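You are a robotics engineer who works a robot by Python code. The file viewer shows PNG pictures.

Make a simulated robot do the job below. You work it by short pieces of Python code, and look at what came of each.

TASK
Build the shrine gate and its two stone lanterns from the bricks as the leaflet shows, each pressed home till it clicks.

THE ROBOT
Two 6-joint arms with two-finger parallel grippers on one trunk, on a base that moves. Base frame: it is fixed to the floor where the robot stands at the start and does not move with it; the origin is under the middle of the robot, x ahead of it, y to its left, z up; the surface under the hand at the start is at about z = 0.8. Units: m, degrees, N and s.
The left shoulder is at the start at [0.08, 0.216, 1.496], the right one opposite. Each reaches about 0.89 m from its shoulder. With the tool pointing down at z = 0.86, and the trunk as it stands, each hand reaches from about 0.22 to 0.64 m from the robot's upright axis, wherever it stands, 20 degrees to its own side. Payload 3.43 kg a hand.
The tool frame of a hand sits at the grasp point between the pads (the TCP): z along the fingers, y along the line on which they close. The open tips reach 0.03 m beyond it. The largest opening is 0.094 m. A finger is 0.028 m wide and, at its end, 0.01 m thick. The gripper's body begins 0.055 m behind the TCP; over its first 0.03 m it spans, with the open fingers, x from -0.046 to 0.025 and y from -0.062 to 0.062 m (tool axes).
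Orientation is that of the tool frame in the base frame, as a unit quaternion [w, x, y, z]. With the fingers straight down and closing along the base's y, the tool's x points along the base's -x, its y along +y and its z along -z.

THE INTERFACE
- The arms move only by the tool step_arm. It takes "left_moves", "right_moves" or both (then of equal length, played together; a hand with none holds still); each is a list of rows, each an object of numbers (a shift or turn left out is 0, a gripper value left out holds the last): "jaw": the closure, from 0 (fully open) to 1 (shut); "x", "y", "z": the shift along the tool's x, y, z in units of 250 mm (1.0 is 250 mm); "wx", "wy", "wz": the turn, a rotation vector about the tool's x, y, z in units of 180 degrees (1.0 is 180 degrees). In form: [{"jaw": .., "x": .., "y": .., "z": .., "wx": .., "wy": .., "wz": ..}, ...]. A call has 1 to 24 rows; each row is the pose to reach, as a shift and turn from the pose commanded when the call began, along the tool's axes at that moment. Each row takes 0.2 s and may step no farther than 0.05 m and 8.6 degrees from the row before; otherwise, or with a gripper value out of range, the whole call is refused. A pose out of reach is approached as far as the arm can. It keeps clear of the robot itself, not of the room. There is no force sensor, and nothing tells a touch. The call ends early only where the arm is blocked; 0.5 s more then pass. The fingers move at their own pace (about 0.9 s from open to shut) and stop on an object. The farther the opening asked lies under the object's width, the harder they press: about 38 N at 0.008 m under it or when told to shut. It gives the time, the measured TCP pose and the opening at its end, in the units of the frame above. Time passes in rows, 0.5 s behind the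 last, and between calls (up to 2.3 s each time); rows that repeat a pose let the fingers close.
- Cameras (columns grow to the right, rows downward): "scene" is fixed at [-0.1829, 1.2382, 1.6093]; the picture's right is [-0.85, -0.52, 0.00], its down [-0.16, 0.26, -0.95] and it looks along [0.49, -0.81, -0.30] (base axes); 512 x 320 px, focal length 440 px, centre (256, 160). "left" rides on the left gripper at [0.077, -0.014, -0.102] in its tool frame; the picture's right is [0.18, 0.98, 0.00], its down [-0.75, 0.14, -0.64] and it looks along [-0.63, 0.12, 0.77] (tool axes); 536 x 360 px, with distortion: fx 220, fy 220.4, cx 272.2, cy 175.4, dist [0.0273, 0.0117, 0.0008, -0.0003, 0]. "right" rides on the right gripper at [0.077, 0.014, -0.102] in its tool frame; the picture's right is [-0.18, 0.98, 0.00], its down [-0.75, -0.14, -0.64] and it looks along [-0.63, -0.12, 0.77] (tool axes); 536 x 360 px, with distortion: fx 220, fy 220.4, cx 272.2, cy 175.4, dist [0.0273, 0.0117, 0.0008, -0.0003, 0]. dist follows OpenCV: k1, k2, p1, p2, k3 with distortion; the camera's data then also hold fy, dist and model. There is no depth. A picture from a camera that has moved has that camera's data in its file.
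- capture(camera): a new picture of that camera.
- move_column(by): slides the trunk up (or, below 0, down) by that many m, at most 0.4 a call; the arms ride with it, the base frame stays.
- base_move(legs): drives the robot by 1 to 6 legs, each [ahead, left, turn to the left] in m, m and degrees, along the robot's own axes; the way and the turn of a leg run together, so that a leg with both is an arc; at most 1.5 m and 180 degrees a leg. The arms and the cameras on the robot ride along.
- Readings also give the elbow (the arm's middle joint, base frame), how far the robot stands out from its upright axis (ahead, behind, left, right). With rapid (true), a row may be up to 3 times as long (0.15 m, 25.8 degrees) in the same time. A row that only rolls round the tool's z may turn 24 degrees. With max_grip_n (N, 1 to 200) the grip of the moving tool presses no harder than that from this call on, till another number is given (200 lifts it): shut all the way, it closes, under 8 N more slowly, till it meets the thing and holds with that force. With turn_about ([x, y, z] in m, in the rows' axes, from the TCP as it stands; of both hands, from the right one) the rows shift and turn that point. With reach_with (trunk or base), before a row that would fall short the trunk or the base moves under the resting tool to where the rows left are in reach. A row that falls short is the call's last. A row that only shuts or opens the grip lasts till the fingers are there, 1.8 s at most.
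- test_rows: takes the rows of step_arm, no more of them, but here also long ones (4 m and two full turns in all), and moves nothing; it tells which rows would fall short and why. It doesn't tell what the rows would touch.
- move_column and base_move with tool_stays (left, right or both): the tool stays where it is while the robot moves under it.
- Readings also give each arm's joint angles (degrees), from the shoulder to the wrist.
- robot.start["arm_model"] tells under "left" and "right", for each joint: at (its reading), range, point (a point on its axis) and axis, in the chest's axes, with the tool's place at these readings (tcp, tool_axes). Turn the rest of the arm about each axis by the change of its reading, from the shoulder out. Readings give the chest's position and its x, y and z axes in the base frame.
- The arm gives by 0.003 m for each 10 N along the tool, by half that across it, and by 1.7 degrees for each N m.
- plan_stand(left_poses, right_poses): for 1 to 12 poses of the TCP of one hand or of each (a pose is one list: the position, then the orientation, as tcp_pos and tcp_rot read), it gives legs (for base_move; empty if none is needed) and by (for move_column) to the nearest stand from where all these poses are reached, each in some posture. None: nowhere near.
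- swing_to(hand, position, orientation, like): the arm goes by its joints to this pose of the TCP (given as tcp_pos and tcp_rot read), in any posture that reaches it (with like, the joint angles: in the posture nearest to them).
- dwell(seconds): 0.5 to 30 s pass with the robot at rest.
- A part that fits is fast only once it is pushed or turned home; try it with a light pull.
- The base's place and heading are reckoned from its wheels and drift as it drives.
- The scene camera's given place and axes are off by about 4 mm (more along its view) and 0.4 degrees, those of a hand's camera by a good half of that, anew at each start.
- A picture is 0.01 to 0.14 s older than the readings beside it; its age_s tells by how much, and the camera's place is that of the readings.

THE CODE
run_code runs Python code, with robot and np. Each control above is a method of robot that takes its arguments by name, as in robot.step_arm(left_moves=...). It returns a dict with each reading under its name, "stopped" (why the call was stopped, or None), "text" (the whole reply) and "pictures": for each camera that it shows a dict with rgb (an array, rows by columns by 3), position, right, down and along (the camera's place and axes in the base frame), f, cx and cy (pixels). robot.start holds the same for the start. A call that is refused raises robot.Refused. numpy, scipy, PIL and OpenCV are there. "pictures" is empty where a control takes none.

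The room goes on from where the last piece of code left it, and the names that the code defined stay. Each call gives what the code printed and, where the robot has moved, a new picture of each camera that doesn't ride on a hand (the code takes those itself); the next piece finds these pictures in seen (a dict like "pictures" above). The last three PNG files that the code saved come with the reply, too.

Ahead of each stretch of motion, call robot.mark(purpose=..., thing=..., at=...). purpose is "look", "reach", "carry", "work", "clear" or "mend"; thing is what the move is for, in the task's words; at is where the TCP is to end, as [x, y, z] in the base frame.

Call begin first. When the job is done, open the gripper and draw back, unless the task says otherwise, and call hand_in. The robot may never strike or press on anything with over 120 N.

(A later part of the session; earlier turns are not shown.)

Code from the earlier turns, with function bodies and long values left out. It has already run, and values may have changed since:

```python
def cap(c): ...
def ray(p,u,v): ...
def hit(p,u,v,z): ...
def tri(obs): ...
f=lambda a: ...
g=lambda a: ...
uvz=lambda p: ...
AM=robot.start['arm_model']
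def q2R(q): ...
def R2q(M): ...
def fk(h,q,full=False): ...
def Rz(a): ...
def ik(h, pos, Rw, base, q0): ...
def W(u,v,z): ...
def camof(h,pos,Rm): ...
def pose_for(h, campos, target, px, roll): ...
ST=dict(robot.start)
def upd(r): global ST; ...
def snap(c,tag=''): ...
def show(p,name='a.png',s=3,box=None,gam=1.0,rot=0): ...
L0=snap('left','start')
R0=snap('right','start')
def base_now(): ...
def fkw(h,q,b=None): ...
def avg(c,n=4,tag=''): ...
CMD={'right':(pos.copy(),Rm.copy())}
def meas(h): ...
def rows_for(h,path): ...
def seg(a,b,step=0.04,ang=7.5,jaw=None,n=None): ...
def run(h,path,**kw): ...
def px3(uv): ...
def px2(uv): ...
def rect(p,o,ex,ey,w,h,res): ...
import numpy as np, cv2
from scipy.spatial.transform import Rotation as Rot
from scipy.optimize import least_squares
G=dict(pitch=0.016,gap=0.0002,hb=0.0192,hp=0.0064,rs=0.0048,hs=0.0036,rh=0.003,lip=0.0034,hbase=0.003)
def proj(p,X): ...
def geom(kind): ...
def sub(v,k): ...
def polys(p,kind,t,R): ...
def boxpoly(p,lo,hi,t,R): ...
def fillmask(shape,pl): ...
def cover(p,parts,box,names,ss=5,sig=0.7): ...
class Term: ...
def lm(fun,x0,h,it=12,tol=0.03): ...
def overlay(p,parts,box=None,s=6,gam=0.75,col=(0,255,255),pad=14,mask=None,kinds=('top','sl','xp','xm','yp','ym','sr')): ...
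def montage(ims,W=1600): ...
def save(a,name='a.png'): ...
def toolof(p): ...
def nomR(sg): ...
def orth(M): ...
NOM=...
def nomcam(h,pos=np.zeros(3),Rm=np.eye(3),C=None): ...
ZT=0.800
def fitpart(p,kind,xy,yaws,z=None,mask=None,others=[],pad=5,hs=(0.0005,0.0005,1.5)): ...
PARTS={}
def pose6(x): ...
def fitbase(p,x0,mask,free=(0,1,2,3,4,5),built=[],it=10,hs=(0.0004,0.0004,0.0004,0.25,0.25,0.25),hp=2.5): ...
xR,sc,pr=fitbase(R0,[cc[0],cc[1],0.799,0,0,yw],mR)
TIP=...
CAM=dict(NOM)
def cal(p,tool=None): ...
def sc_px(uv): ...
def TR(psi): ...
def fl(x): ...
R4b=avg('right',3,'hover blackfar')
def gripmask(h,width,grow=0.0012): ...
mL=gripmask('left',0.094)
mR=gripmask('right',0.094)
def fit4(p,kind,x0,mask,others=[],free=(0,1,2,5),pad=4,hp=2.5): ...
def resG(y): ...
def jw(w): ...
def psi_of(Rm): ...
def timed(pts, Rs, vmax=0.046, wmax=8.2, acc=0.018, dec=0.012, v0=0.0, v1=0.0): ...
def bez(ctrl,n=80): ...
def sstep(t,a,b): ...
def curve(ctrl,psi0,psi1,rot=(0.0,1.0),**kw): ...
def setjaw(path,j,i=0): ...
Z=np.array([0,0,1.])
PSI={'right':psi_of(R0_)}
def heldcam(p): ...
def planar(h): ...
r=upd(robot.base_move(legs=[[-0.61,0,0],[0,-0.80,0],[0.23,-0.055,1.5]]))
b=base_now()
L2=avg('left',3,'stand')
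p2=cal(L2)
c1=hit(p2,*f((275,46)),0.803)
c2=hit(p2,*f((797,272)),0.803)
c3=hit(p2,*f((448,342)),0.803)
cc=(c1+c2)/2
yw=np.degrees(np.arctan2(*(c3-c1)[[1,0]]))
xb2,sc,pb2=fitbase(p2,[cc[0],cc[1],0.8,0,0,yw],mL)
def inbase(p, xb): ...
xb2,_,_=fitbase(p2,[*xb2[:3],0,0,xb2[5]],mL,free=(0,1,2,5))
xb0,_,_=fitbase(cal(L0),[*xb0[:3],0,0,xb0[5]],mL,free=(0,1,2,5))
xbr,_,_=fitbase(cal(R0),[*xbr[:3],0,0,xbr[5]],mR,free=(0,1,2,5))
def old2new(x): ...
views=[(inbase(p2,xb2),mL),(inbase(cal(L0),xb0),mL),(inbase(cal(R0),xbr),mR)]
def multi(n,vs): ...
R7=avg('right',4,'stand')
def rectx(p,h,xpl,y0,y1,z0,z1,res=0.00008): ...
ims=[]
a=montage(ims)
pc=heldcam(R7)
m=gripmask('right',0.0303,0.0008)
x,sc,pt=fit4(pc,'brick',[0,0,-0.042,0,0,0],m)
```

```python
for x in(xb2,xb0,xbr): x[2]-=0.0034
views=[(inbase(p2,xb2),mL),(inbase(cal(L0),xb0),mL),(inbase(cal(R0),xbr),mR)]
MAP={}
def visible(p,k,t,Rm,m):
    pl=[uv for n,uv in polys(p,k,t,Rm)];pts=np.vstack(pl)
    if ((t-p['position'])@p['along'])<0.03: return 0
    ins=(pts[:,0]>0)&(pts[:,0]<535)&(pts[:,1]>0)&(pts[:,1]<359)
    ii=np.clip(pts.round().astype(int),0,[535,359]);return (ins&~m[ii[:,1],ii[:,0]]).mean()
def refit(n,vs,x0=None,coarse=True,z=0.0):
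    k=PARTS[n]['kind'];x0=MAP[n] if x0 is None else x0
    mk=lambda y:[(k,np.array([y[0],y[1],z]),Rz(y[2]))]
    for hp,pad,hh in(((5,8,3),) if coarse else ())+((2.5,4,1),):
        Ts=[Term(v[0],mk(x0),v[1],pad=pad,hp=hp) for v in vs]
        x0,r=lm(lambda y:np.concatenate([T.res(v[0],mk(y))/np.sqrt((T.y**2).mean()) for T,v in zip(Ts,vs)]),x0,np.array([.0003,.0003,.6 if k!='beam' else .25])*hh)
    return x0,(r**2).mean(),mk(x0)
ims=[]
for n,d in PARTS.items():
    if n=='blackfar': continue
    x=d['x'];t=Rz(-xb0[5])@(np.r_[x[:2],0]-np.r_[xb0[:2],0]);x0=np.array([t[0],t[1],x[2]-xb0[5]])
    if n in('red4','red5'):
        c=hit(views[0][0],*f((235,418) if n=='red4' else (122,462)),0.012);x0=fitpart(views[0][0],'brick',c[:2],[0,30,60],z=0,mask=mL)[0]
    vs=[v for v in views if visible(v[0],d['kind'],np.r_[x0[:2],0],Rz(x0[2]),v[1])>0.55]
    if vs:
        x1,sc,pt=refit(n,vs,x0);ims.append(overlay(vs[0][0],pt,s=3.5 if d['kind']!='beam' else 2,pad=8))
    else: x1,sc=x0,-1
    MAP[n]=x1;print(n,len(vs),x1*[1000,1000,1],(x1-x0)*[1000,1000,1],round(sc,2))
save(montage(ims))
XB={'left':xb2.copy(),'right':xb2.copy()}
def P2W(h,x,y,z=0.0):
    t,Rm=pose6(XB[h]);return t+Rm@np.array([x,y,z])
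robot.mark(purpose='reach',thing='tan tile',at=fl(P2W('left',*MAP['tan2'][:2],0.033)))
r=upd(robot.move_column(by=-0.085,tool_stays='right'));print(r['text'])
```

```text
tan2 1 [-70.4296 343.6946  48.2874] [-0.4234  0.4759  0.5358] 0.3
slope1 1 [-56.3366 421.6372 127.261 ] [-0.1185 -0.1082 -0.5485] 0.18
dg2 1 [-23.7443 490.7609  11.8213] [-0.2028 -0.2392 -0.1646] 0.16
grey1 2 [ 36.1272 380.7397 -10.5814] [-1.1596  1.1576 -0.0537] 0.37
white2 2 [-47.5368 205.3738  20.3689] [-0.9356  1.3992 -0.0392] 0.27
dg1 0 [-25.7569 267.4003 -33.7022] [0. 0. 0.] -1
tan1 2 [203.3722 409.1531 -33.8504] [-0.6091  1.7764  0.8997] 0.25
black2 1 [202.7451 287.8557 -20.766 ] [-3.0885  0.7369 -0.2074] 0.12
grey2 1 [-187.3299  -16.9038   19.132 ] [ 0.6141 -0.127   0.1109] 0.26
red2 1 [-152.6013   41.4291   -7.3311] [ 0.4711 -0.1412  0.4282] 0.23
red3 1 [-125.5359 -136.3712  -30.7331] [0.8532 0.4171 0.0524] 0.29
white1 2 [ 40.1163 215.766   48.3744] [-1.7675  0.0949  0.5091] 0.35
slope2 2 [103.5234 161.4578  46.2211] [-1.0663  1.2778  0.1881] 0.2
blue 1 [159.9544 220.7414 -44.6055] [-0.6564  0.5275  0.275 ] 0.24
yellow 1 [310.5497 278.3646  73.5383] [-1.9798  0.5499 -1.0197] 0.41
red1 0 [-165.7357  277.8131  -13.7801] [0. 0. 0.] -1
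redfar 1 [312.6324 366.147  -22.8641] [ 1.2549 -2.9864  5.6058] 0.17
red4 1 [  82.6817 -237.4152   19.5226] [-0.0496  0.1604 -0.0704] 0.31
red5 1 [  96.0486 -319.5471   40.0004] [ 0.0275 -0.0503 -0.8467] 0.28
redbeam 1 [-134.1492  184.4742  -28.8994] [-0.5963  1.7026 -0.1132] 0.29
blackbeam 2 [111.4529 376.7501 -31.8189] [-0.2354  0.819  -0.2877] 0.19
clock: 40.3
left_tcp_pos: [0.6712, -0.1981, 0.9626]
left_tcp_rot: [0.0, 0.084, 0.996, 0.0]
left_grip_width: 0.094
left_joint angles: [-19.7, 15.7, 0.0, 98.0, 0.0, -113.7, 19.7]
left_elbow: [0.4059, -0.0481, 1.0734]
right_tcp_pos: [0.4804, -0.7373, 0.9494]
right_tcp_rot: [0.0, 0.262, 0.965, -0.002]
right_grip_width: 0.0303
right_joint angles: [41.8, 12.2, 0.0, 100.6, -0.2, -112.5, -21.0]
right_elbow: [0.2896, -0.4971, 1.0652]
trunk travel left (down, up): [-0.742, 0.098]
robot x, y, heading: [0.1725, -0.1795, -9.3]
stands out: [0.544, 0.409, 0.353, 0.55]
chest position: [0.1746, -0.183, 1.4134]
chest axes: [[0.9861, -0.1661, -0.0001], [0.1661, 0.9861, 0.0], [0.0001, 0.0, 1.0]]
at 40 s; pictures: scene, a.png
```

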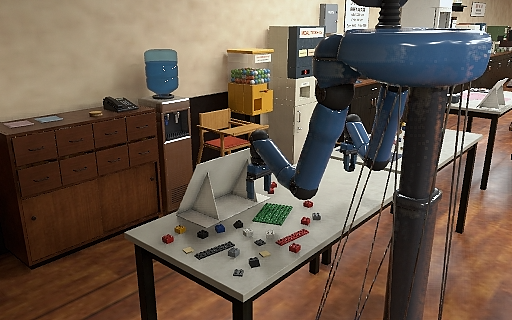

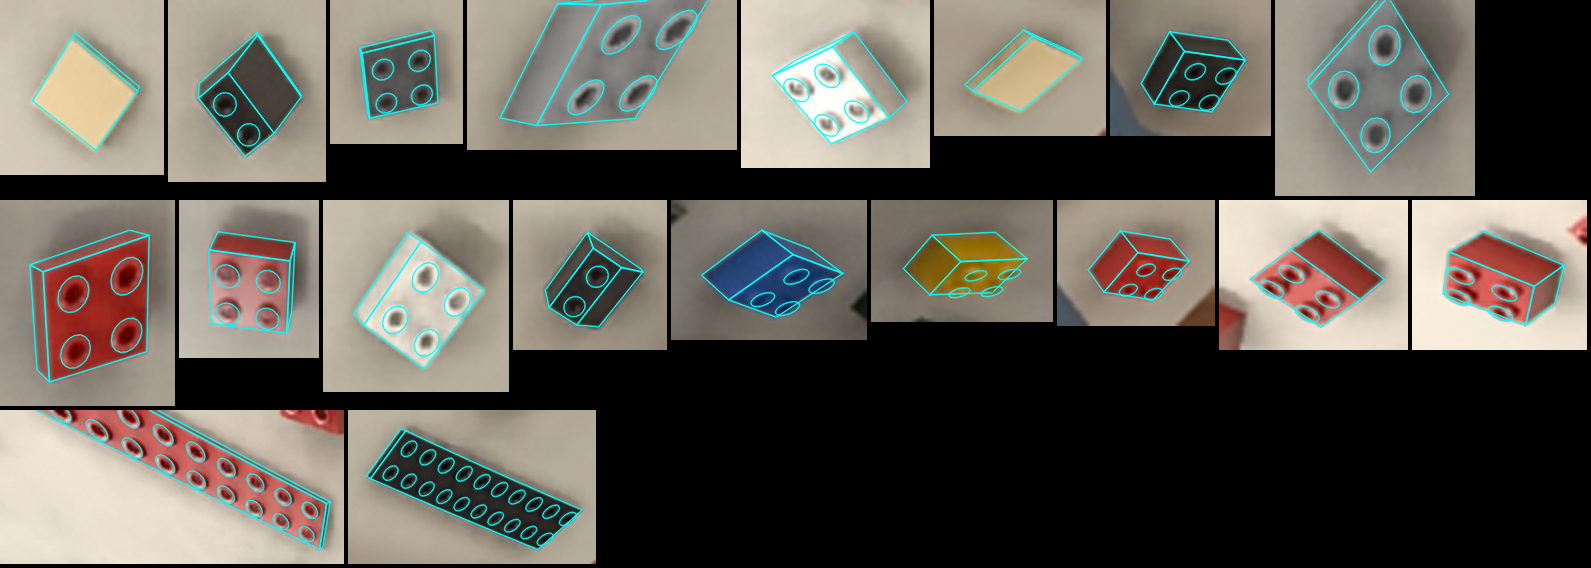

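```python
def ikdown(h,pos,psi,b=None):
    b=b or base_now();m=AM[h];P0=np.array(m['point']);sh=P0[1];e=P0[3]-sh;w=P0[5]-P0[3]
    e2=np.hypot(*e[:2])+1j*e[2];w2=np.hypot(*w[:2])+1j*w[2]
    pc=Rz(b[2]).T@(np.array(pos)-[b[0],b[1],b[3]])+[0,0,0.205]-sh
    az=np.degrees(np.arctan2(pc[1],pc[0]));t=np.hypot(*pc[:2])+1j*pc[2];a,c,d=abs(e2),abs(w2),abs(t)
    cs=(d*d-a*a-c*c)/(2*a*c);bend=np.arccos(np.clip(cs,-1,1))
    an=np.angle(t)-np.arctan2(c*np.sin(bend),a+c*np.cos(bend))
    q2=m['at'][1]+np.degrees(an-np.angle(e2));q4=m['at'][3]+np.degrees(bend-np.angle(w2/e2))
    rel=psi-b[2]
    q1=az if h=='left' else -az
    q7=rel-az
    return np.array([q1,q2,0,q4,0,-(q2+q4),q7]),a+c-d
def check(h,path,b=None):
    Q=[ikdown(h,p,psi_of(Rm),b) for p,Rm,j in path];q=np.array([x[0] for x in Q]);sl=min(x[1] for x in Q)
    q7=(q[:,6]+180)%360-180
    ok=sl>0.003 and np.abs(q[:,5]).max()<114.6 and np.abs(q7).max()<170 and q[:,3].max()<146 and np.abs(q[:,0]).max()<105
    if not ok: print('CHECK FAIL',h,'slack',round(sl,4),'q6',np.abs(q[:,5]).max().round(1),'q7',np.abs(q7).max().round(1),'q4',q[:,3].max().round(1))
    return ok
for h in('left','right'): print(ikdown(h,ST[h+'_tcp_pos'],psi_of(q2R(ST[h+'_tcp_rot']))),ST[h+'_joint angles'])
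L3=avg('left',3,'low');R8=snap('right','low')
for h,p in(('left',L3),('right',R8)):
    t,Rm=toolof(p);PSI[h]=(psi_of(Rm)+psi_of(q2R(ST[h+'_tcp_rot'])))/2;CMD[h]=((t+np.array(ST[h+'_tcp_pos']))/2,TR(PSI[h]));print(h,t,PSI[h])
xb3,sc,pb=fitbase(cal(L3),xb2,mL,free=(0,1,2,5));print(xb3,xb2,sc)
tg=P2W('left',*MAP['tan2'][:2]);tg[2]=0.872;ps=MAP['tan2'][2]+XB['left'][5]-90
p0=CMD['left'][0]
path=setjaw(curve([p0,p0+(tg-p0)*[0.4,0.4,0.2],tg+0.05*Z,tg],PSI['left'],ps),jw(0.05))
if check('left',path):
    run('left',path);PSI['left']=ps
    L4=avg('left',4,'hover tan2');show(L4,'a.png',3)
```

```text
(array([ -19.7498,   15.5053,    0.    ,   98.1057,    0.    , -113.611 ,   19.6695]), np.float64(0.18131897581360468)) [-19.7, 15.7, 0.0, 98.0, 0.0, -113.7, 19.7]
(array([  41.7622,   12.2652,    0.    ,  100.157 ,    0.    , -112.4221,   20.9437]), np.float64(0.18964066204297297)) [41.8, 12.2, 0.0, 100.6, -0.2, -112.5, -21.0]
diff 7.441469734660033
left [ 0.6724 -0.1986  0.9634] -9.608660715405549
right [ 0.4793 -0.7377  0.9487] -30.338766922340053
[ 0.6692 -0.3152  0.7977  0.      0.     12.3408] [ 0.6695 -0.3149  0.7974  0.      0.     12.3124] 0.32069287981587885
left t 42.5 pos [0.5286 0.0081 0.8708] err mm [ 1.2  2.2 -1.2] rot err [-0.3   0.2   0.22] grip 0.0503
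diff 2.143143656716418
at 43 s; pictures: scene, a.png
```

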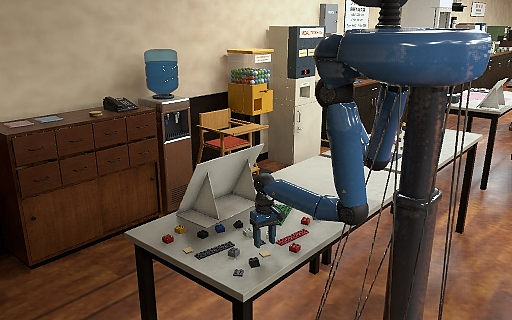

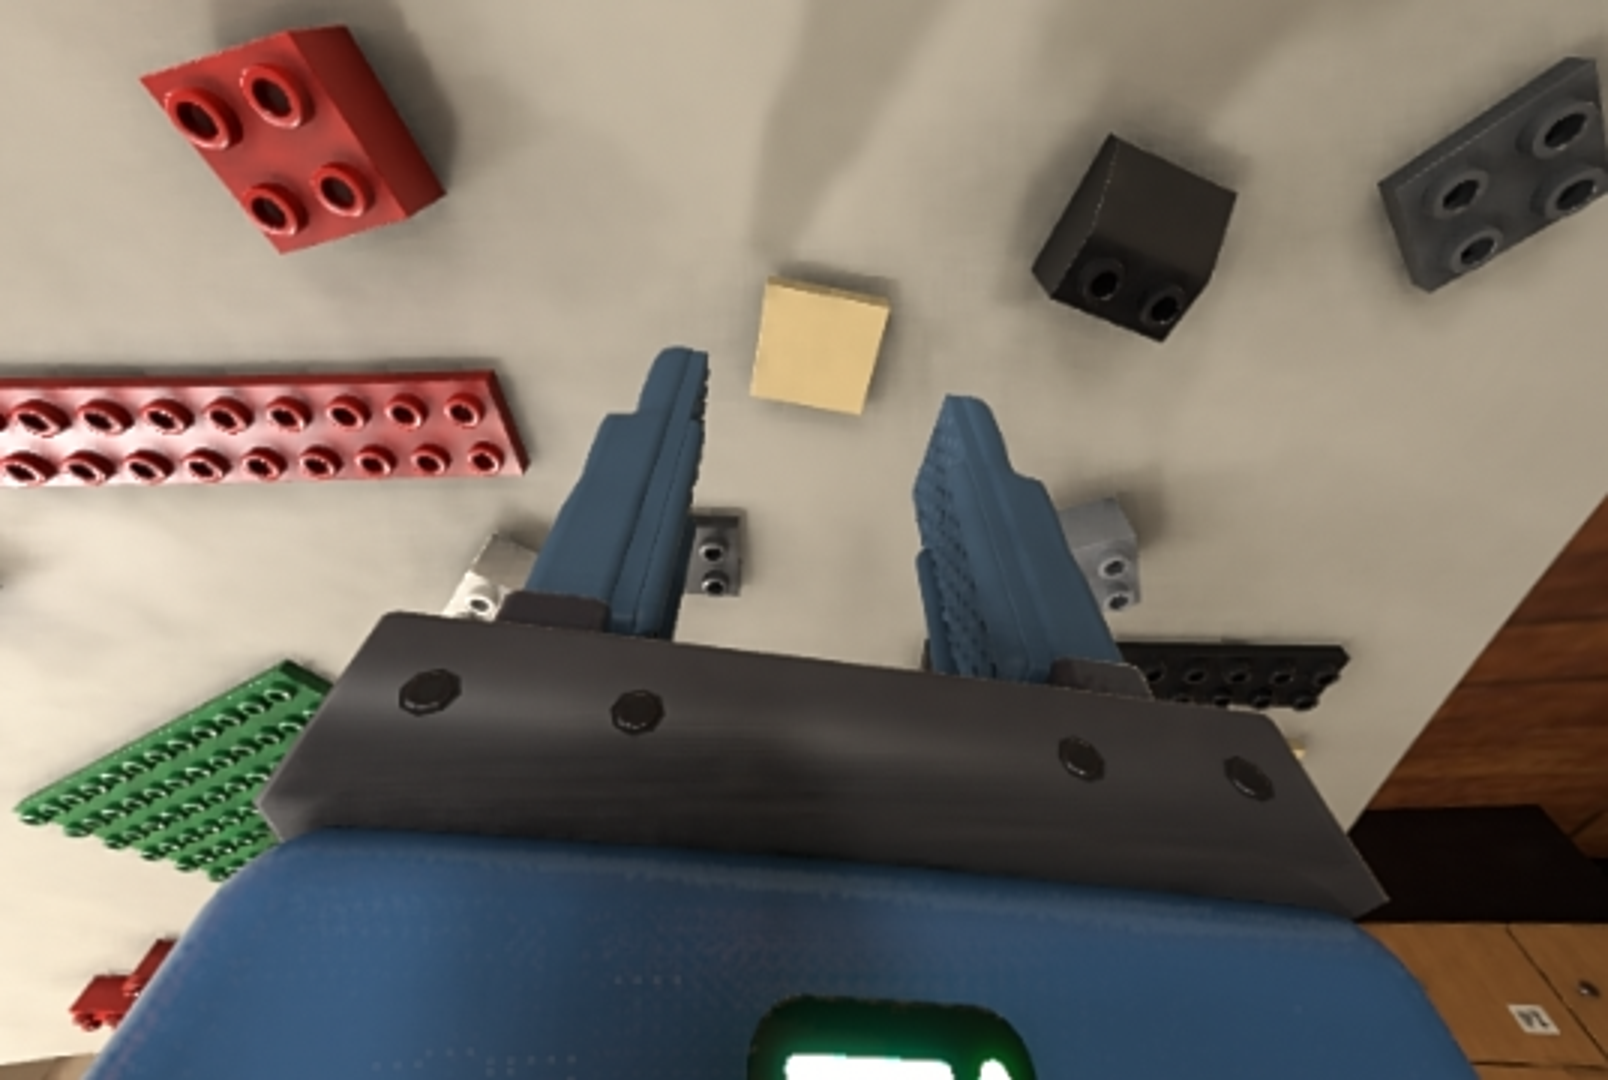

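```python
def outer_edge(p,h,w,s):
    res=0.00005;y0=s*(w/2+0.009)-0.005
    a=rectx(p,h,0.0136,y0,y0+0.01,0.016,0.026,res).astype(float).mean(0)
    gsum=np.linalg.norm(np.gradient(cv2.GaussianBlur(a[None],(0,0),3)[0],axis=0),axis=1);i=np.argmax(gsum);k=slice(max(i-12,0),i+13)
    return y0+res*(np.arange(len(gsum))[k]*gsum[k]).sum()/gsum[k].sum()
def tipcorners(p,h,w):
    ims=[]
    for s in(-1,1):
        a=rectx(p,h,0.0136,s*w/2-0.015-0.005*(s<0),s*w/2+0.015+0.005*(s>0),0.0,0.05,0.0001)
        x0=int((0.015+0.005*(s<0))/0.0001);cv2.line(a,(x0,0),(x0,499),(255,255,0),1);cv2.line(a,(0,200),(400,200),(255,255,0),1);ims.append(a)
    return ims
for p,h,w in((L2,'left',0.094),(L3,'left',0.094),(L4,'left',0.0503),(R4b,'right',0.094),(R7,'right',0.0303)):
    e=[outer_edge(p,h,w,s) for s in(-1,1)];print(h,w,np.array(e)*1000,(e[1]-e[0]-w)*1000)
save(cv2.resize(montage(tipcorners(L2,'left',0.094)+tipcorners(L4,'left',0.0503)),None,fx=1.2,fy=1.2))
p4=cal(L4);m4=gripmask('left',0.0503);ims=[];prt=[]
for n in('tan2','red1','slope1','dg2','redbeam'):
    k=PARTS[n]['kind'];c=P2W('left',*MAP[n][:2]);x,sc,pt=fitpart(p4,k,c[:2],[MAP[n][2]+XB['left'][5]],z=0.7975,mask=m4,hs=(.0005,.0005,1.0 if k!='beam' else .3))
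    x4,sc,pt=fit4(p4,k,[x[0],x[1],0.7975,0,0,x[2]],m4);print(n,c,x,x4,sc);ims.append(overlay(p4,[pt],s=5,pad=8));prt.append((k,x4))
save(montage(ims),'b.png')
keys=['rs','hs','rh','gap','hb','hp','lip'];G0=dict(G)
Ts=[Term(p4,[(k,*pose6(x))],m4,pad=4) for k,x in prt]
def resG(y):
    G.update(dict(zip(keys,y[1:8])))
    return np.concatenate([T.res(p4,[(k,np.array([y[8+3*i],y[9+3*i],y[0]]),Rz(y[10+3*i]))])/np.sqrt((T.y**2).mean()) for i,(T,(k,x)) in enumerate(zip(Ts,prt))])
y,r=lm(resG,np.r_[0.797,[G[k] for k in keys],np.concatenate([x[[0,1,5]] for k,x in prt])],np.r_[.0003,[.00025]*7,[.0003,.0003,.5]*5],it=15)
print(y[0],dict(zip(keys,(y[1:8]*1000).round(2))),(r**2).mean());G.update(G0)
```

```text
left 0.094 [-56.4231  56.0905] 18.51367790983785
left 0.094 [-59.9652  55.9532] 21.918390614832695
left 0.0503 [-35.2948  34.7119] 19.706712763222235
right 0.094 [-56.0964  56.3063] 18.402680983014687
right 0.0303 [-24.9474  25.5928] 20.240203323812487
tan2 [0.5274 0.0059 0.7974] [ 0.5264  0.0053 60.1125] [ 0.5269  0.0052  0.7963  0.      0.     60.0321] 0.32086711765851156
red1 [ 0.4484 -0.0788  0.7974] [ 0.4481 -0.0796 -3.7472] [ 0.448  -0.0806  0.7962  0.      0.     -3.802 ] 0.25329238759266
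slope1 [0.5246 0.085  0.7974] [  0.5231   0.0848 140.1791] [  0.5237   0.0852   0.7962   0.       0.     140.3635] 0.2422044144115044
dg2 [0.5417 0.1595 0.7974] [ 0.54    0.159  23.7428] [ 0.5409  0.1604  0.7958  0.      0.     23.5896] 0.2492323967860439
redbeam [ 0.4991 -0.1633  0.7974] [  0.4978  -0.163  -16.6034] [  0.498   -0.1639   0.7966   0.       0.     -16.6336] 0.23168107471104987
0.7974217317661728 {'rs': np.float64(4.58), 'hs': np.float64(4.26), 'rh': np.float64(2.86), 'gap': np.float64(0.66), 'hb': np.float64(18.77), 'hp': np.float64(6.01), 'lip': np.float64(6.65)} 0.21777758611459905
at 43 s; pictures: a.png, b.png
```

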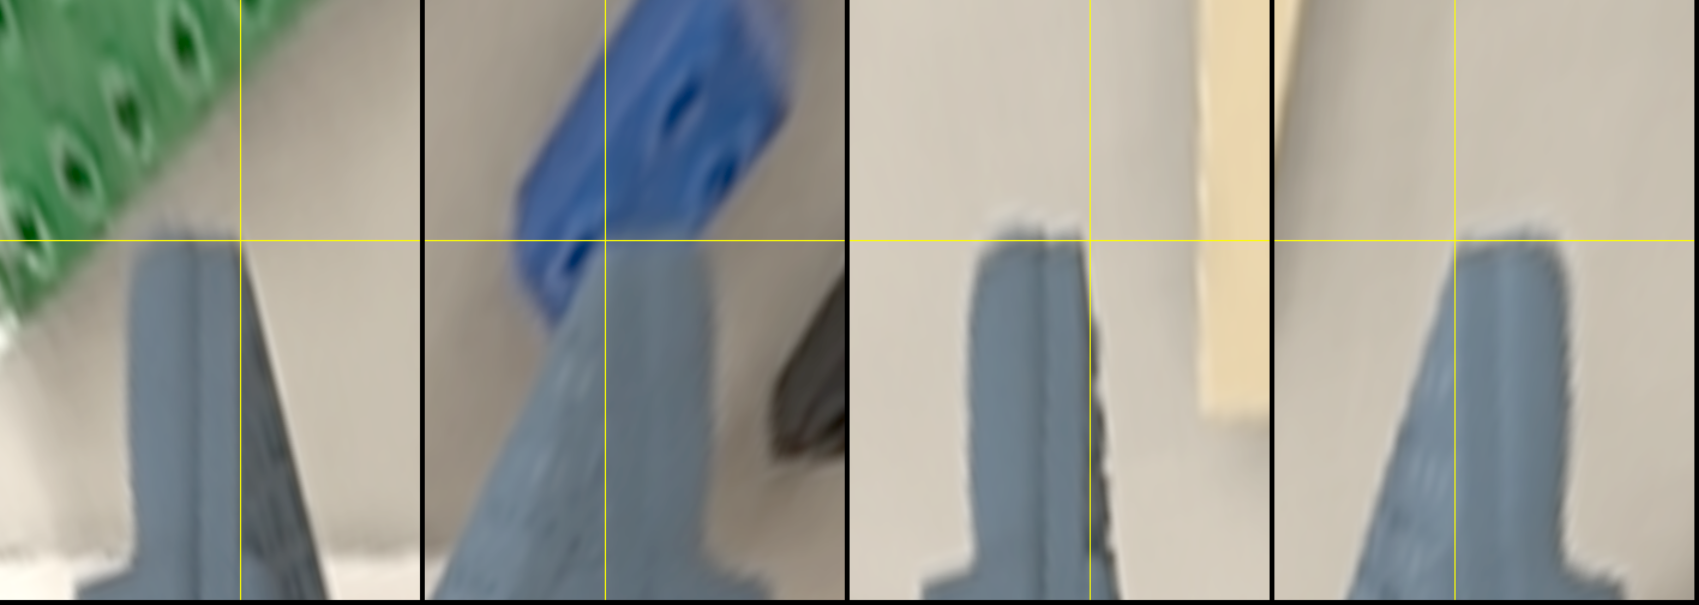

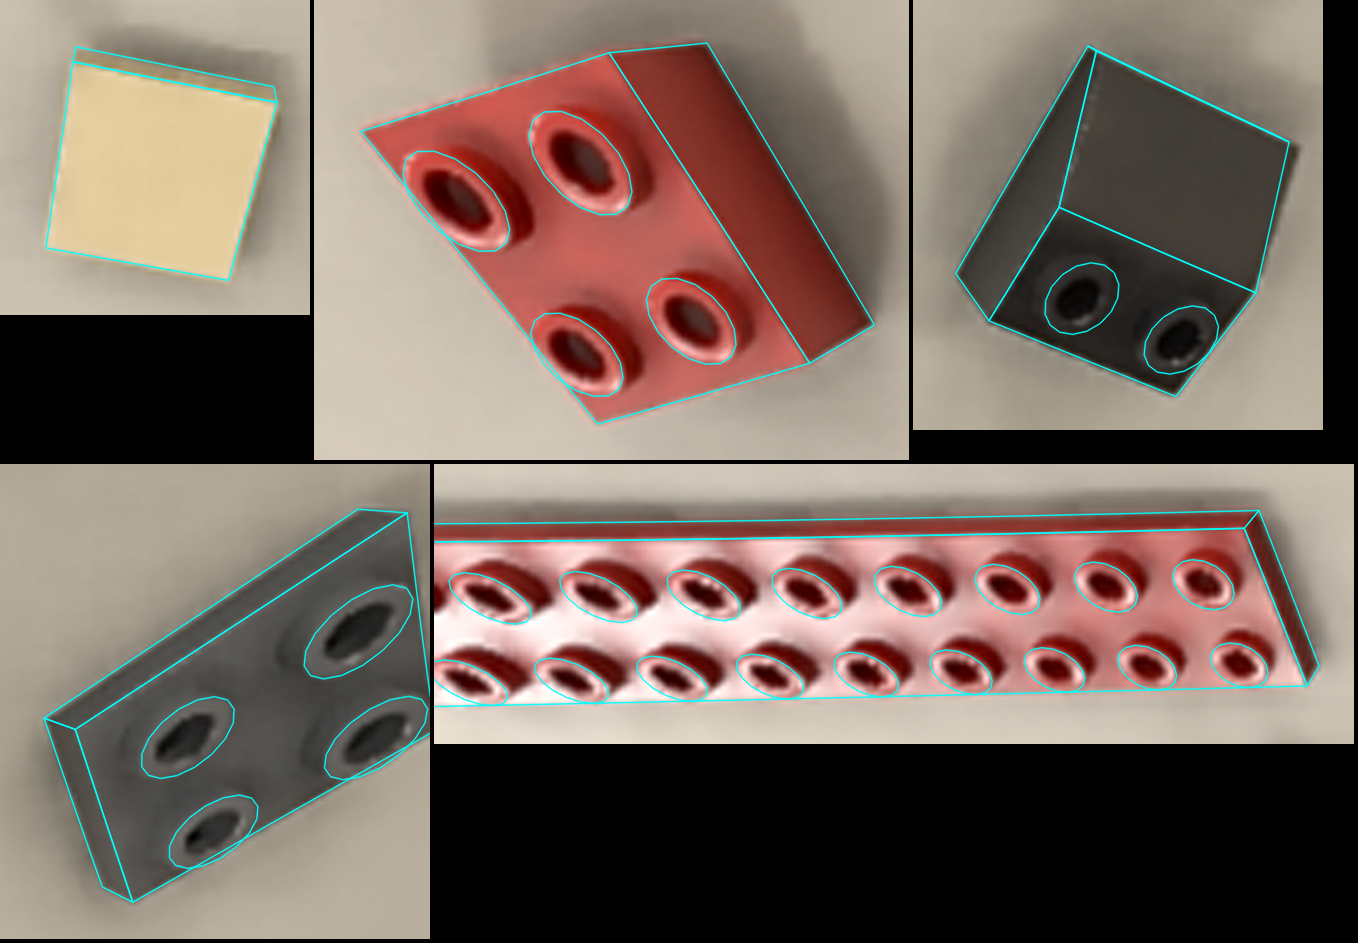

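```python
G.update(rs=0.00465,hs=0.0044,rh=0.0029,gap=0.0006,lip=0.0066)
DEL=0.0026
TX=np.array([(0.014,-0.047-DEL/2,0.03),(-0.014,-0.047-DEL/2,0.03),(0.014,0.047+DEL/2,0.03),(-0.014,0.047+DEL/2,0.03)])
for h in TIP:
    def res(x):
        C={h:(NOM[h][0]+x[:3]/1000,Rot.from_rotvec(np.radians(x[3:6])).as_matrix()@NOM[h][1])}
        return np.r_[(proj(nomcam(h,C=C),TX)-TIP[h]).ravel()/0.5,x[:3]/2.5,x[3:6]/0.25]
    s=least_squares(res,np.zeros(6));print(h,s.x,s.fun[:8]*0.5)
    CAM[h]=(NOM[h][0]+s.x[:3]/1000,Rot.from_rotvec(np.radians(s.x[3:6])).as_matrix()@NOM[h][1])
def gripmask(h,width,grow=0.0010):
    p=nomcam(h); pl=[]; w=(width+DEL)/2; I=np.eye(3); z=np.zeros(3)
    for s in(-1,1):
        ys=sorted([s*(w-grow),s*(w+0.0105+grow)]); pl.append(boxpoly(p,(-0.014-grow,ys[0],-0.05),(0.014+grow,ys[1],0.0305+grow),z,I))
        ys=sorted([s*(w-grow-0.001),s*(w+0.017+grow)]); pl.append(boxpoly(p,(-0.015-grow,ys[0],-0.045),(0.015+grow,ys[1],0.006+grow),z,I))
    poly=np.array([(20,360),(70,283),(92,236),(106,214),(200,212),(360,190),(400,176),(440,174),(460,196),(458,270),(536,355),(536,360)],float)
    if h=='left': poly=np.array([(20,360),(66,298),(60,245),(84,205),(100,186),(140,186),(180,202),(345,222),(432,222),(450,250),(470,305),(525,360)],float)
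    pl.append(poly)
    return fillmask((360,536),pl)
mL=gripmask('left',0.094);mR=gripmask('right',0.094)
for nm,p,m,x in(('L0',L0,mL,xb0),('R0',R0,mR,xbr),('L2',L2,mL,xb2),('L3',L3,mL,xb2)):
    x=x+[0,0,0.003,0,0,0];print(nm,fitbase(cal(p),x,m)[0],fitbase(cal(p),x,m,free=(0,1,2,5))[0])
x,sc,pt=fit4(heldcam(R7),'brick',[0,0,-0.039,0,0,0],gripmask('right',0.0303));print('held',x*[1000,1000,1000,1,1,1],sc)
p4=cal(L4);m4=gripmask('left',0.0503);print(toolof(L4)[0],CMD['left'][0])
for n in('tan2','red1','slope1','dg2','redbeam'):
    k=PARTS[n]['kind'];c=P2W('left',*MAP[n][:2]);x,sc,pt=fitpart(p4,k,c[:2],[MAP[n][2]+XB['left'][5]],z=0.8,mask=m4,hs=(.0005,.0005,1.0 if k!='beam' else .3))
    x4,sc,pt=fit4(p4,k,[x[0],x[1],0.8,0,0,x[2]],m4);print(n,c,x,x4,sc)
save(overlay(p4,[],(0,0,536,360),2,mask=m4))
```

```text
right [-0.8758  1.6025 -1.1061  0.042  -0.0412 -0.1881] [-0.3104 -0.1726  0.4677  0.4241 -0.0662 -0.0016  0.0131 -0.1795]
left [ 1.7827 -0.5556  0.9481 -0.0816  0.0331  0.1399] [ 0.0117 -0.0549  0.0933 -0.2226  0.0697 -0.2309 -0.1997  0.5043]
L0 [ 0.6641 -0.3144  0.7992  0.3072  0.0007 12.3917] [ 0.6643 -0.3146  0.7991  0.      0.     12.4245]
R0 [ 0.6668 -0.3113  0.8004  0.009  -0.1014 12.2712] [ 0.6668 -0.3114  0.8004  0.      0.     12.309 ]
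L2 [ 0.6676 -0.315   0.8006 -0.3038 -0.5142 12.365 ] [ 0.6675 -0.315   0.8008  0.      0.     12.3944]
L3 [ 0.6662 -0.3131  0.8003 -0.11   -0.4271 12.4418] [ 0.6671 -0.3152  0.8011  0.      0.     12.3438]
held [ -1.1948  -0.085  -39.0493   0.       0.      -0.3095] 0.5262031572378472
[0.5276 0.0058 0.8704] [0.5274 0.0059 0.872 ]
tan2 [0.5274 0.0059 0.7974] [ 0.5248  0.0059 60.0598] [ 0.5248  0.0059  0.8     0.      0.     60.0598] 0.3217878642323003
red1 [ 0.4484 -0.0788  0.7974] [ 0.446  -0.0796 -3.7726] [ 0.446  -0.0796  0.8     0.      0.     -3.7214] 0.2499043761912843
slope1 [0.5246 0.085  0.7974] [  0.5215   0.0856 140.3358] [  0.5218   0.0859   0.7993   0.       0.     140.3247] 0.14464173244017936
dg2 [0.5417 0.1595 0.7974] [ 0.5385  0.1605 23.4993] [ 0.5385  0.1605  0.8     0.      0.     23.4993] 0.23279586252271817
redbeam [ 0.4991 -0.1633  0.7974] [  0.496   -0.1633 -16.6677] [  0.496   -0.1633   0.8001   0.       0.     -16.655 ] 0.2118167883742309
at 43 s; pictures: a.png
```

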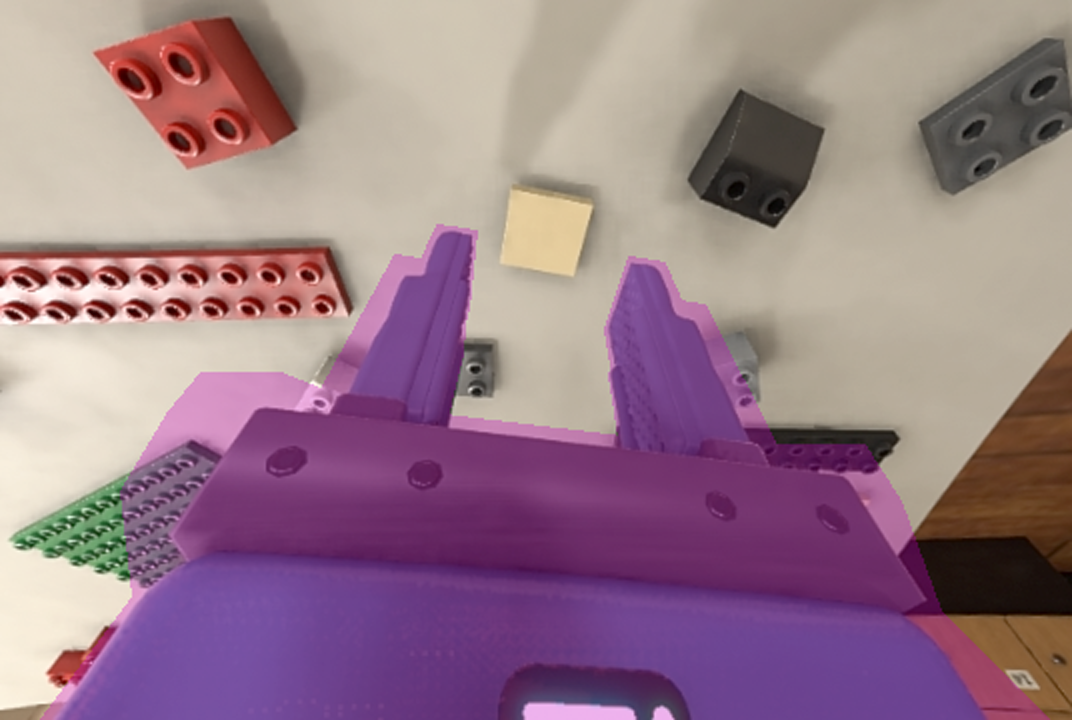

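```python
XB={'left':np.array([0.6673,-0.3151,0.8,0,0,12.37]),'right':np.array([0.6685,-0.3135,0.8,0,0,12.35])}
def w2p(h,xy,yaw,xb=None):
    xb=XB[h] if xb is None else xb;t=Rz(-xb[5])@(np.r_[xy[:2],0]-np.r_[xb[:2],0]);return np.array([t[0],t[1],yaw-xb[5]])
for n,xy,yw in(('tan2',(0.5248,0.0059),60.06),('red1',(0.446,-0.0796),-3.75),('slope1',(0.5216,0.0857),140.33),('dg2',(0.5385,0.1605),23.5),('redbeam',(0.496,-0.1633),-16.66)):
    print(n,w2p('left',xy,yw)-MAP[n]);MAP[n]=w2p('left',xy,yw)
BUILT=[]   # (kind, position in plate frame, rotation)
HB=0.0064
def anchor(h,p):
    # take the measured pose as the commanded one
    t=(toolof(p)[0]+np.array(ST[h+'_tcp_pos']))/2; CMD[h]=(t,CMD[h][1]); return t
CMD['left']=(np.array([0.5276,0.0058,0.8705]),CMD['left'][1])
tg=np.array([0.5248,0.0059,0.8323]);ps=60.06-90-0.2
path=curve([CMD['left'][0],tg+0.015*Z,tg],PSI['left'],ps,(0,0.6),dec=0.007)+[(tg,TR(ps),1.0)]
robot.mark(purpose='reach',thing='tan tile',at=fl(tg))
run('left',path);PSI['left']=ps
L5=snap('left','grip tan2');print(toolof(L5)[0])
def carry(h,dst,psi,lift=0.05,drop=0.04,rot=(0.12,0.85),jaw=None,via=None,go=True,**kw):
    p0=CMD[h][0];zt=max(p0[2]+lift,dst[2]+drop)
    ctrl=[p0,np.r_[p0[:2],zt],np.r_[p0[:2]*0.9+dst[:2]*0.1,zt]]+([np.array(v) for v in via] if via else [])+[np.r_[dst[:2],zt],dst]
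    path=curve(ctrl,PSI[h],psi,rot,**kw)
    if jaw is not None: path=setjaw(path,jaw,min(2,len(path)-1))
    if not go: return path
    assert check(h,path)
    run(h,path);PSI[h]=psi
if 0.027<ST['left_grip_width']<0.034:
    dst=P2W('left',0.016,0,HB+0.0323+0.022)
    robot.mark(purpose='carry',thing='tan tile',at=fl(P2W('left',0.016,0,HB+0.034)))
    carry('left',dst,XB['left'][5],lift=0.085,drop=0.05)
    L6=avg('left',3,'hover tileA');show(L6,'a.png',3)
show(L5,'b.png',5,(190,60,360,200))
```

```text
tan2 [ 0.      0.0004 -0.5974]
red1 [ 0.     -0.0004 -2.3399]
slope1 [-0.0001  0.0011  0.699 ]
dg2 [-0.0002  0.0014 -0.6913]
redbeam [-0.0007  0.0005 -0.1306]
left t 44.4 pos [0.5248 0.0054 0.8321] err mm [ 0.  -0.5 -0.2] rot err [0.06 0.22 0.12] grip 0.0308
[0.5236 0.0042 0.8329]
left t 47.2 pos [ 0.6831 -0.3105  0.8597] err mm [ 0.2  1.2 -1. ] rot err [-0.1  -0.13  0.15] grip 0.0308
diff 3.518857103372029
at 47 s; pictures: scene, a.png, b.png
```

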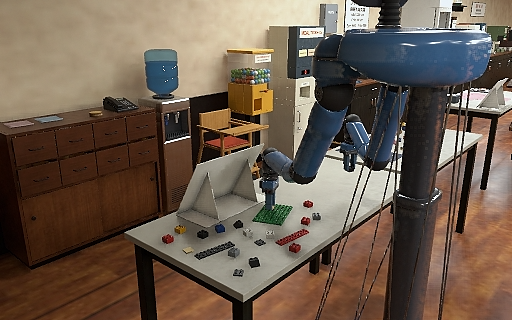

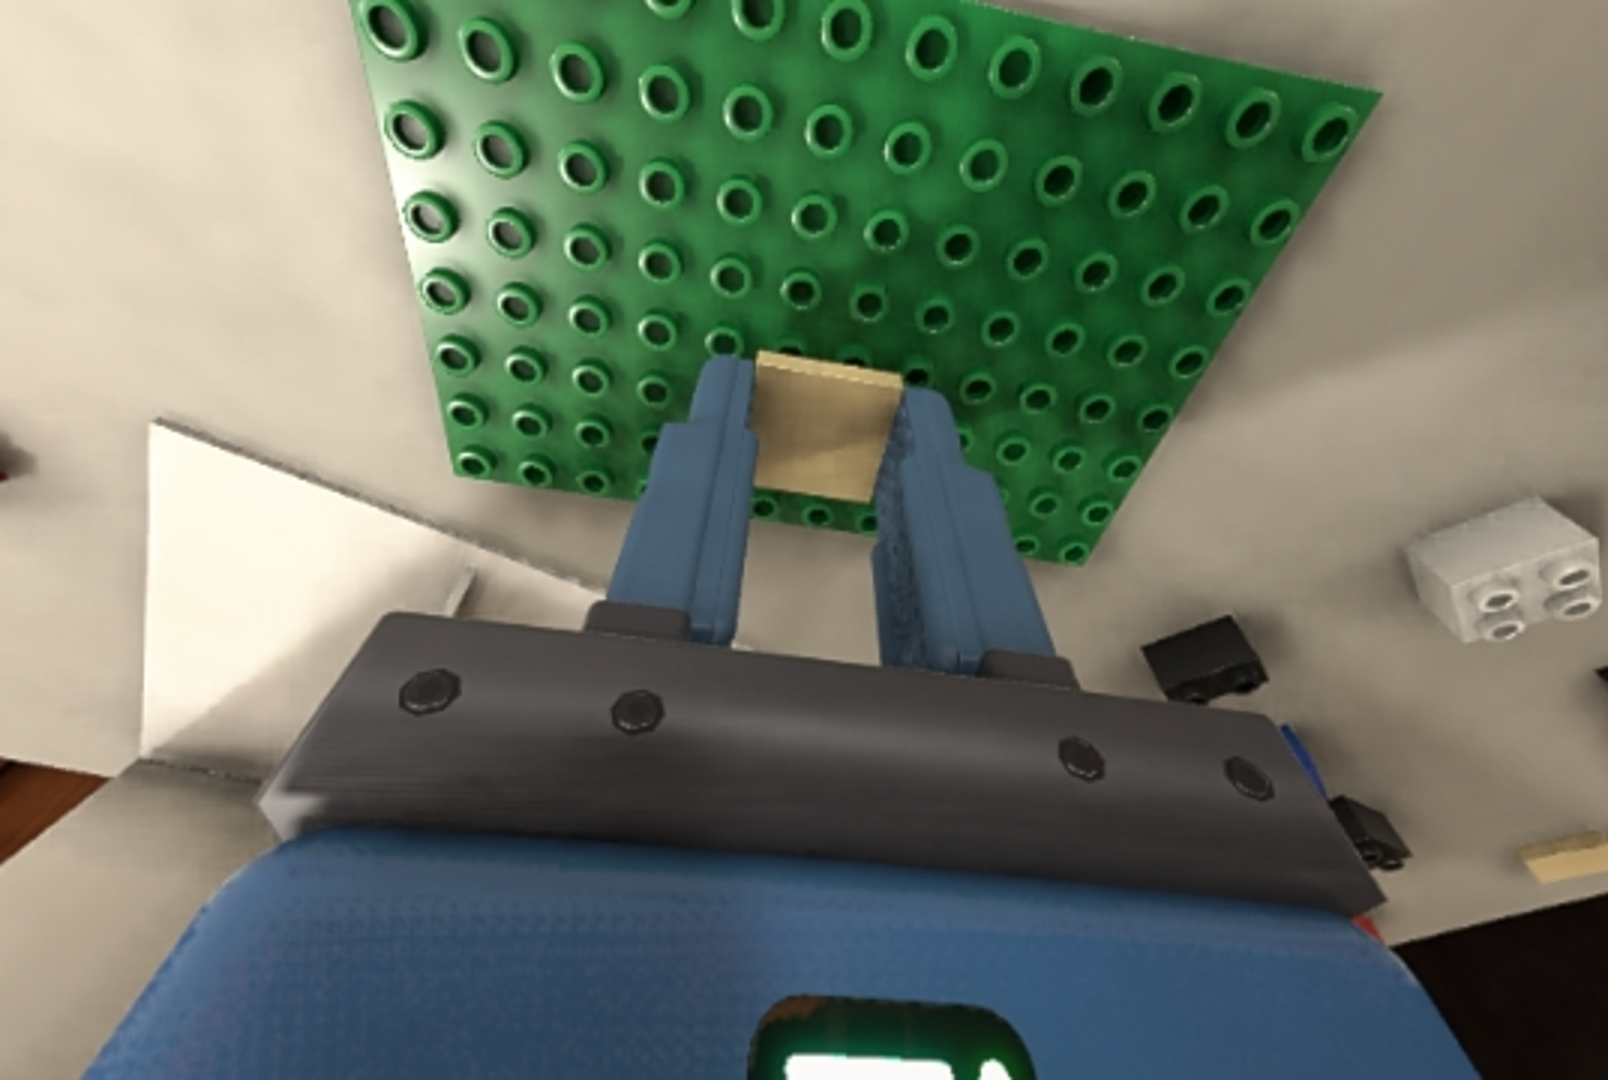

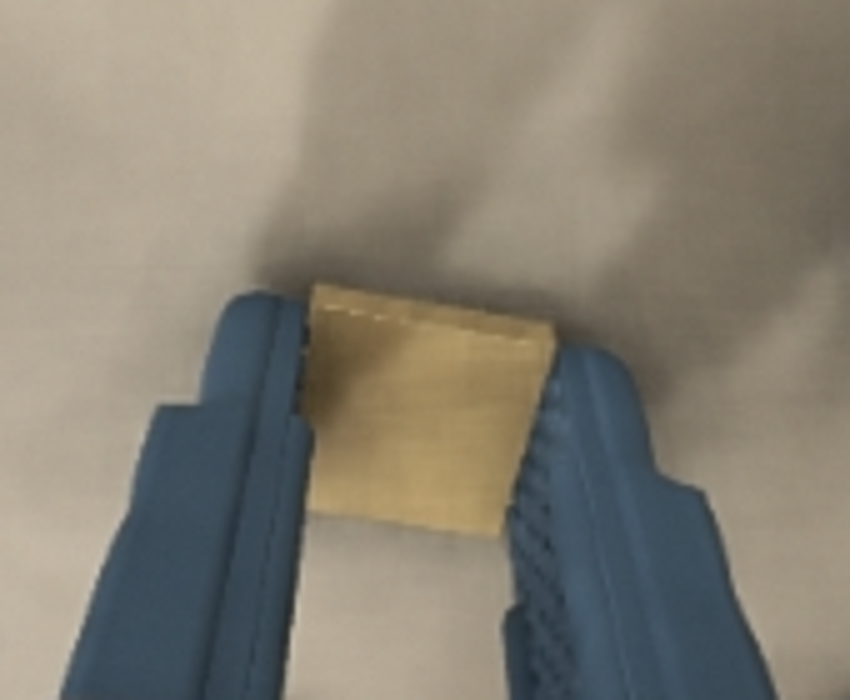

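```python
def partmask(p,parts,grow=2):
    m=fillmask((360,536),[uv for k,t,Rm in parts for n,uv in polys(p,k,t,Rm)]).astype(np.uint8)
    return cv2.dilate(m,np.ones((2*grow+1,2*grow+1),np.uint8))>0
def fitheld(p,kind,x0,free=(0,1,5)):
    h=p['cam'];pc=heldcam(p);m=gripmask(h,ST[h+'_grip_width'],0.0006)
    x,sc,pt=fit4(pc,kind,x0,m,free=free,pad=6,hp=3.5)
    x,sc,pt=fit4(pc,kind,x,m,free=free,pad=3)
    return x,sc,pt
def platefit(p,held=None,free=(0,1,2,3,4,5),built=None):
    # plate pose in the tool-anchored frame
    h=p['cam'];pc=heldcam(p);m=gripmask(h,ST[h+'_grip_width'])
    if held is not None: m=m|partmask(pc,[held])
    t,Rm=toolof(p);ps=psi_of(Rm);c=Rz(-ps)@(XB[h][:3]-t)
    x0=np.r_[c,0,0,XB[h][5]-ps];B=order(pc,x0,BUILT if built is None else built)
    x,sc,pp=fitbase(pc,x0,m,free=(0,1,2,5),built=B,hs=(.0008,.0008,.0008,.4,.4,.4),hp=4,it=5)
    x,sc,pp=fitbase(pc,x,m,free=free,built=B,hs=(.0003,.0003,.0003,.15,.15,.15))
    return x,sc,pp,pc,m
def order(pc,x,B):
    t,Rm=pose6(x);c=Rm.T@(pc['position']-t)
    return sorted(B,key=lambda b:(round(b[1][2],4),-np.linalg.norm(b[1][:2]-c[:2])))
mm=np.array([1000,1000,1000,1,1,1])
for free in((0,1,5),(0,1,2,5),(0,1,2,3,4,5)):
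    xh,sc,pth=fitheld(L6,'tile',[0,0,-0.0325,0,0,0],free);print('held',xh*mm,sc)
print('on table',fitheld(L5,'tile',[0,0,-0.0325,0,0,0],(0,1,2,5))[0]*mm)
xh,sc,pth=fitheld(L6,'tile',[0,0,-0.0325,0,0,0],(0,1,2,5))
for free in((0,1,2,5),(0,1,2,3,4,5)):
    xp,sc,pp,pc,m=platefit(L6,pth,free);t,Rm=pose6(xp);print('plate',xp*mm,sc,'target',(t+Rm@[0.016,0,HB])*1000)
print(toolof(L6)[0],CMD['left'][0],np.degrees(Rot.from_matrix(toolof(L6)[1]@CMD['left'][1].T).as_rotvec()))
save(overlay(pc,pp+[pth],s=4.5))
```

```text
held [  0.2017  -0.2725 -32.5      0.       0.       0.1829] 0.17793008082077405
held [ -0.0307  -0.2624 -32.0521   0.       0.       0.2072] 0.17713155906857442
held [ -0.4145  -0.1197 -31.5542   1.5167   1.2967   0.9733] 0.1728231264649945
on table [  1.0763  -0.1466 -34.1851   0.       0.       0.3495]
plate [-15.0807  -0.3818 -59.9926   0.       0.      -0.1306] 0.4358825791482117 target [  0.9193  -0.4183 -53.5926]
plate [-15.126   -0.3833 -60.0194  -0.0827   0.205   -0.1399] 0.43264860764420704 target [  0.8968  -0.4132 -53.6766]
[ 0.682  -0.3121  0.8594] [ 0.6829 -0.3117  0.8607] [-0.0726 -0.0888  0.1537]
at 47 s; pictures: a.png
```

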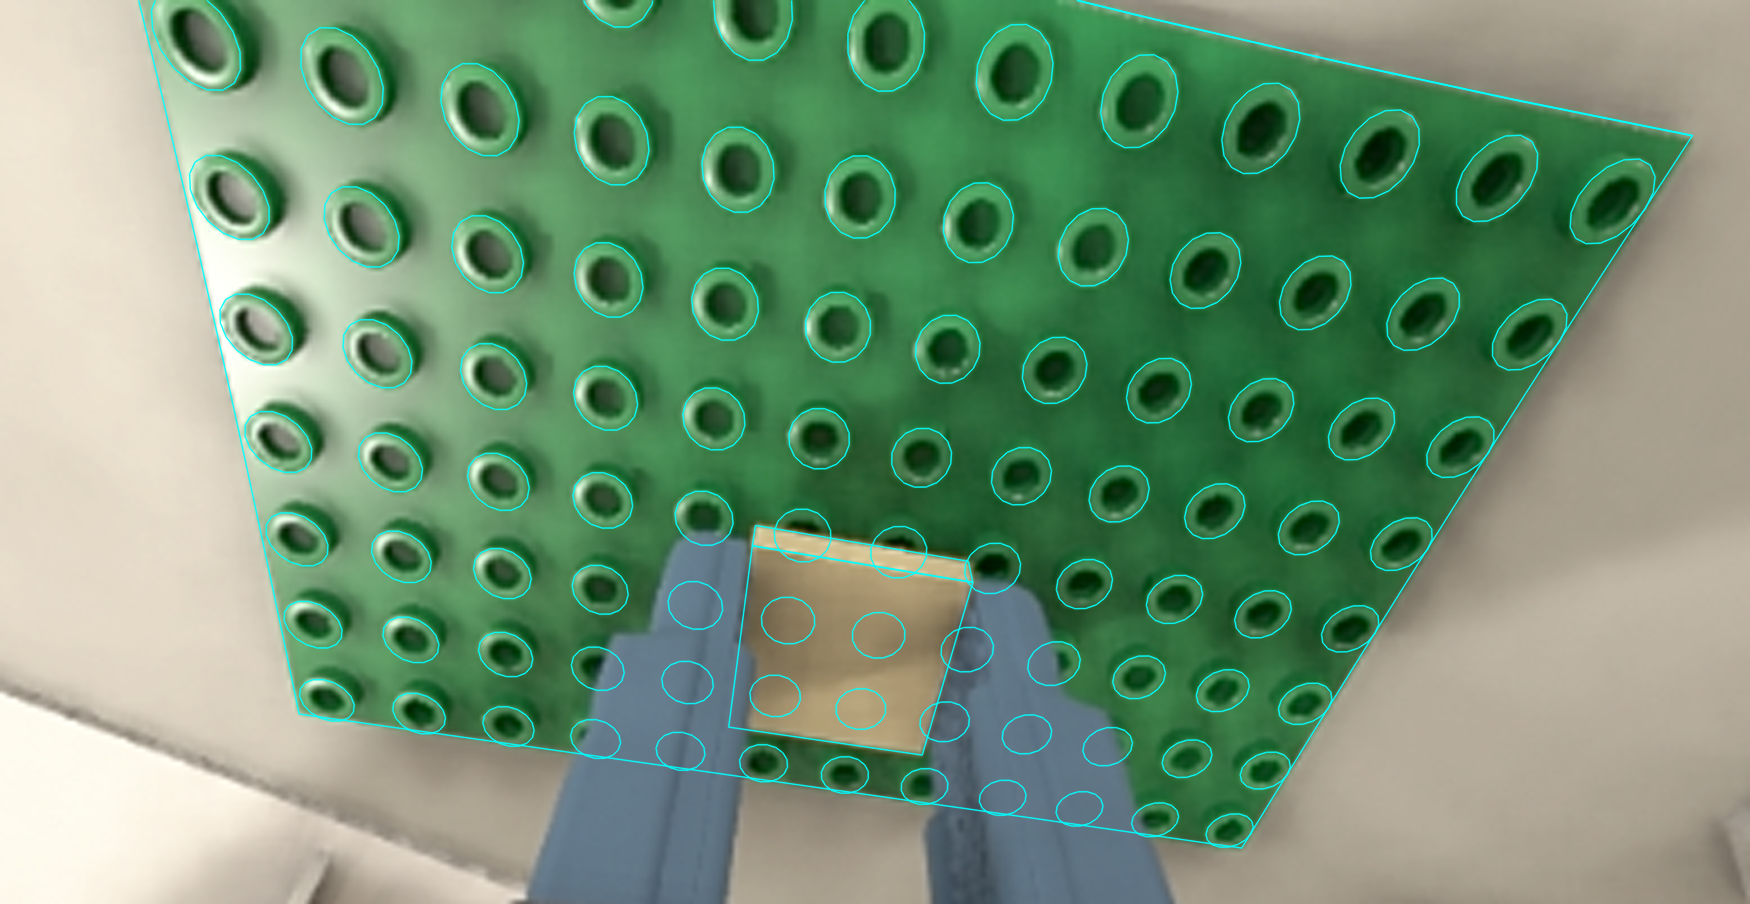

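```python
def delta(h,xp,xh,tgt,tyaw,sym=90):
    # shift (world) and turn that bring the held part onto its place; z: distance to home
    t,Rm=pose6(xp);T=t+Rm@np.array(tgt);dy=(xp[5]+tyaw-xh[5]+sym/2)%sym-sym/2
    d=T-Rz(dy)@np.array(xh[:3]);return Rz(PSI[h])@d,dy
xh=np.array([0.00015,-0.00027,-0.0324,0,0,0.2])
d,dy=delta('left',xp,xh,(0.016,0,HB),0);print(d*1000,dy)
p0=CMD['left'][0];ps=PSI['left']+dy;home=p0+d
path=[(home+Z*z,TR(ps),None) for z in(0.012,0.0065,0.003,0.0)]
robot.mark(purpose='carry',thing='tan tile',at=fl(home))
run('left',path);PSI['left']=ps
L7=avg('left',3,'set tileA')
def status(p,kind,xh,tgt,tyaw,sym=90,free=(0,1,2,5),s=4.5,name='a.png'):
    h=p['cam'];x,sc,pth=fitheld(p,kind,xh,free);xp,sc2,pp,pc,m=platefit(p,pth)
    t,Rm=pose6(xp);rel=Rm.T@(x[:3]-t)-np.array(tgt)
    print('held',x*mm,round(sc,2),'| plate',xp*mm,round(sc2,2));print('part rel. to place mm',rel*1000,'yaw',round((x[5]-xp[5]-tyaw+sym/2)%sym-sym/2,2),'| tcp over plate bottom',round(float((Rm.T@(-t))[2])*1000,2),'cam tcp',toolof(p)[0])
    save(overlay(pc,[pth],box=(120,20,430,220),s=s),name);return x,xp
x_,xp_=status(L7,'tile',xh,(0.016,0,HB),0)
```

```text
[  0.7615   0.0213 -21.2766] -0.33993587161935324
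left t 48.4 pos [ 0.6847 -0.312   0.8443] err mm [ 1.  -0.3  4.9] rot err [0.23 0.02 0.03] grip 0.0308
diff 9.68426616915423
held [  0.0191  -0.3382 -32.0591   0.       0.      -0.021 ] 0.2 | plate [-16.8451   0.1824 -43.1194  -0.1351   0.1476   0.2996] 0.46
part rel. to place mm [ 0.8326 -0.6348  4.7024] yaw -0.32 | tcp over plate bottom 43.16 cam tcp [ 0.6834 -0.3112  0.843 ]
at 48 s; pictures: scene, a.png
```

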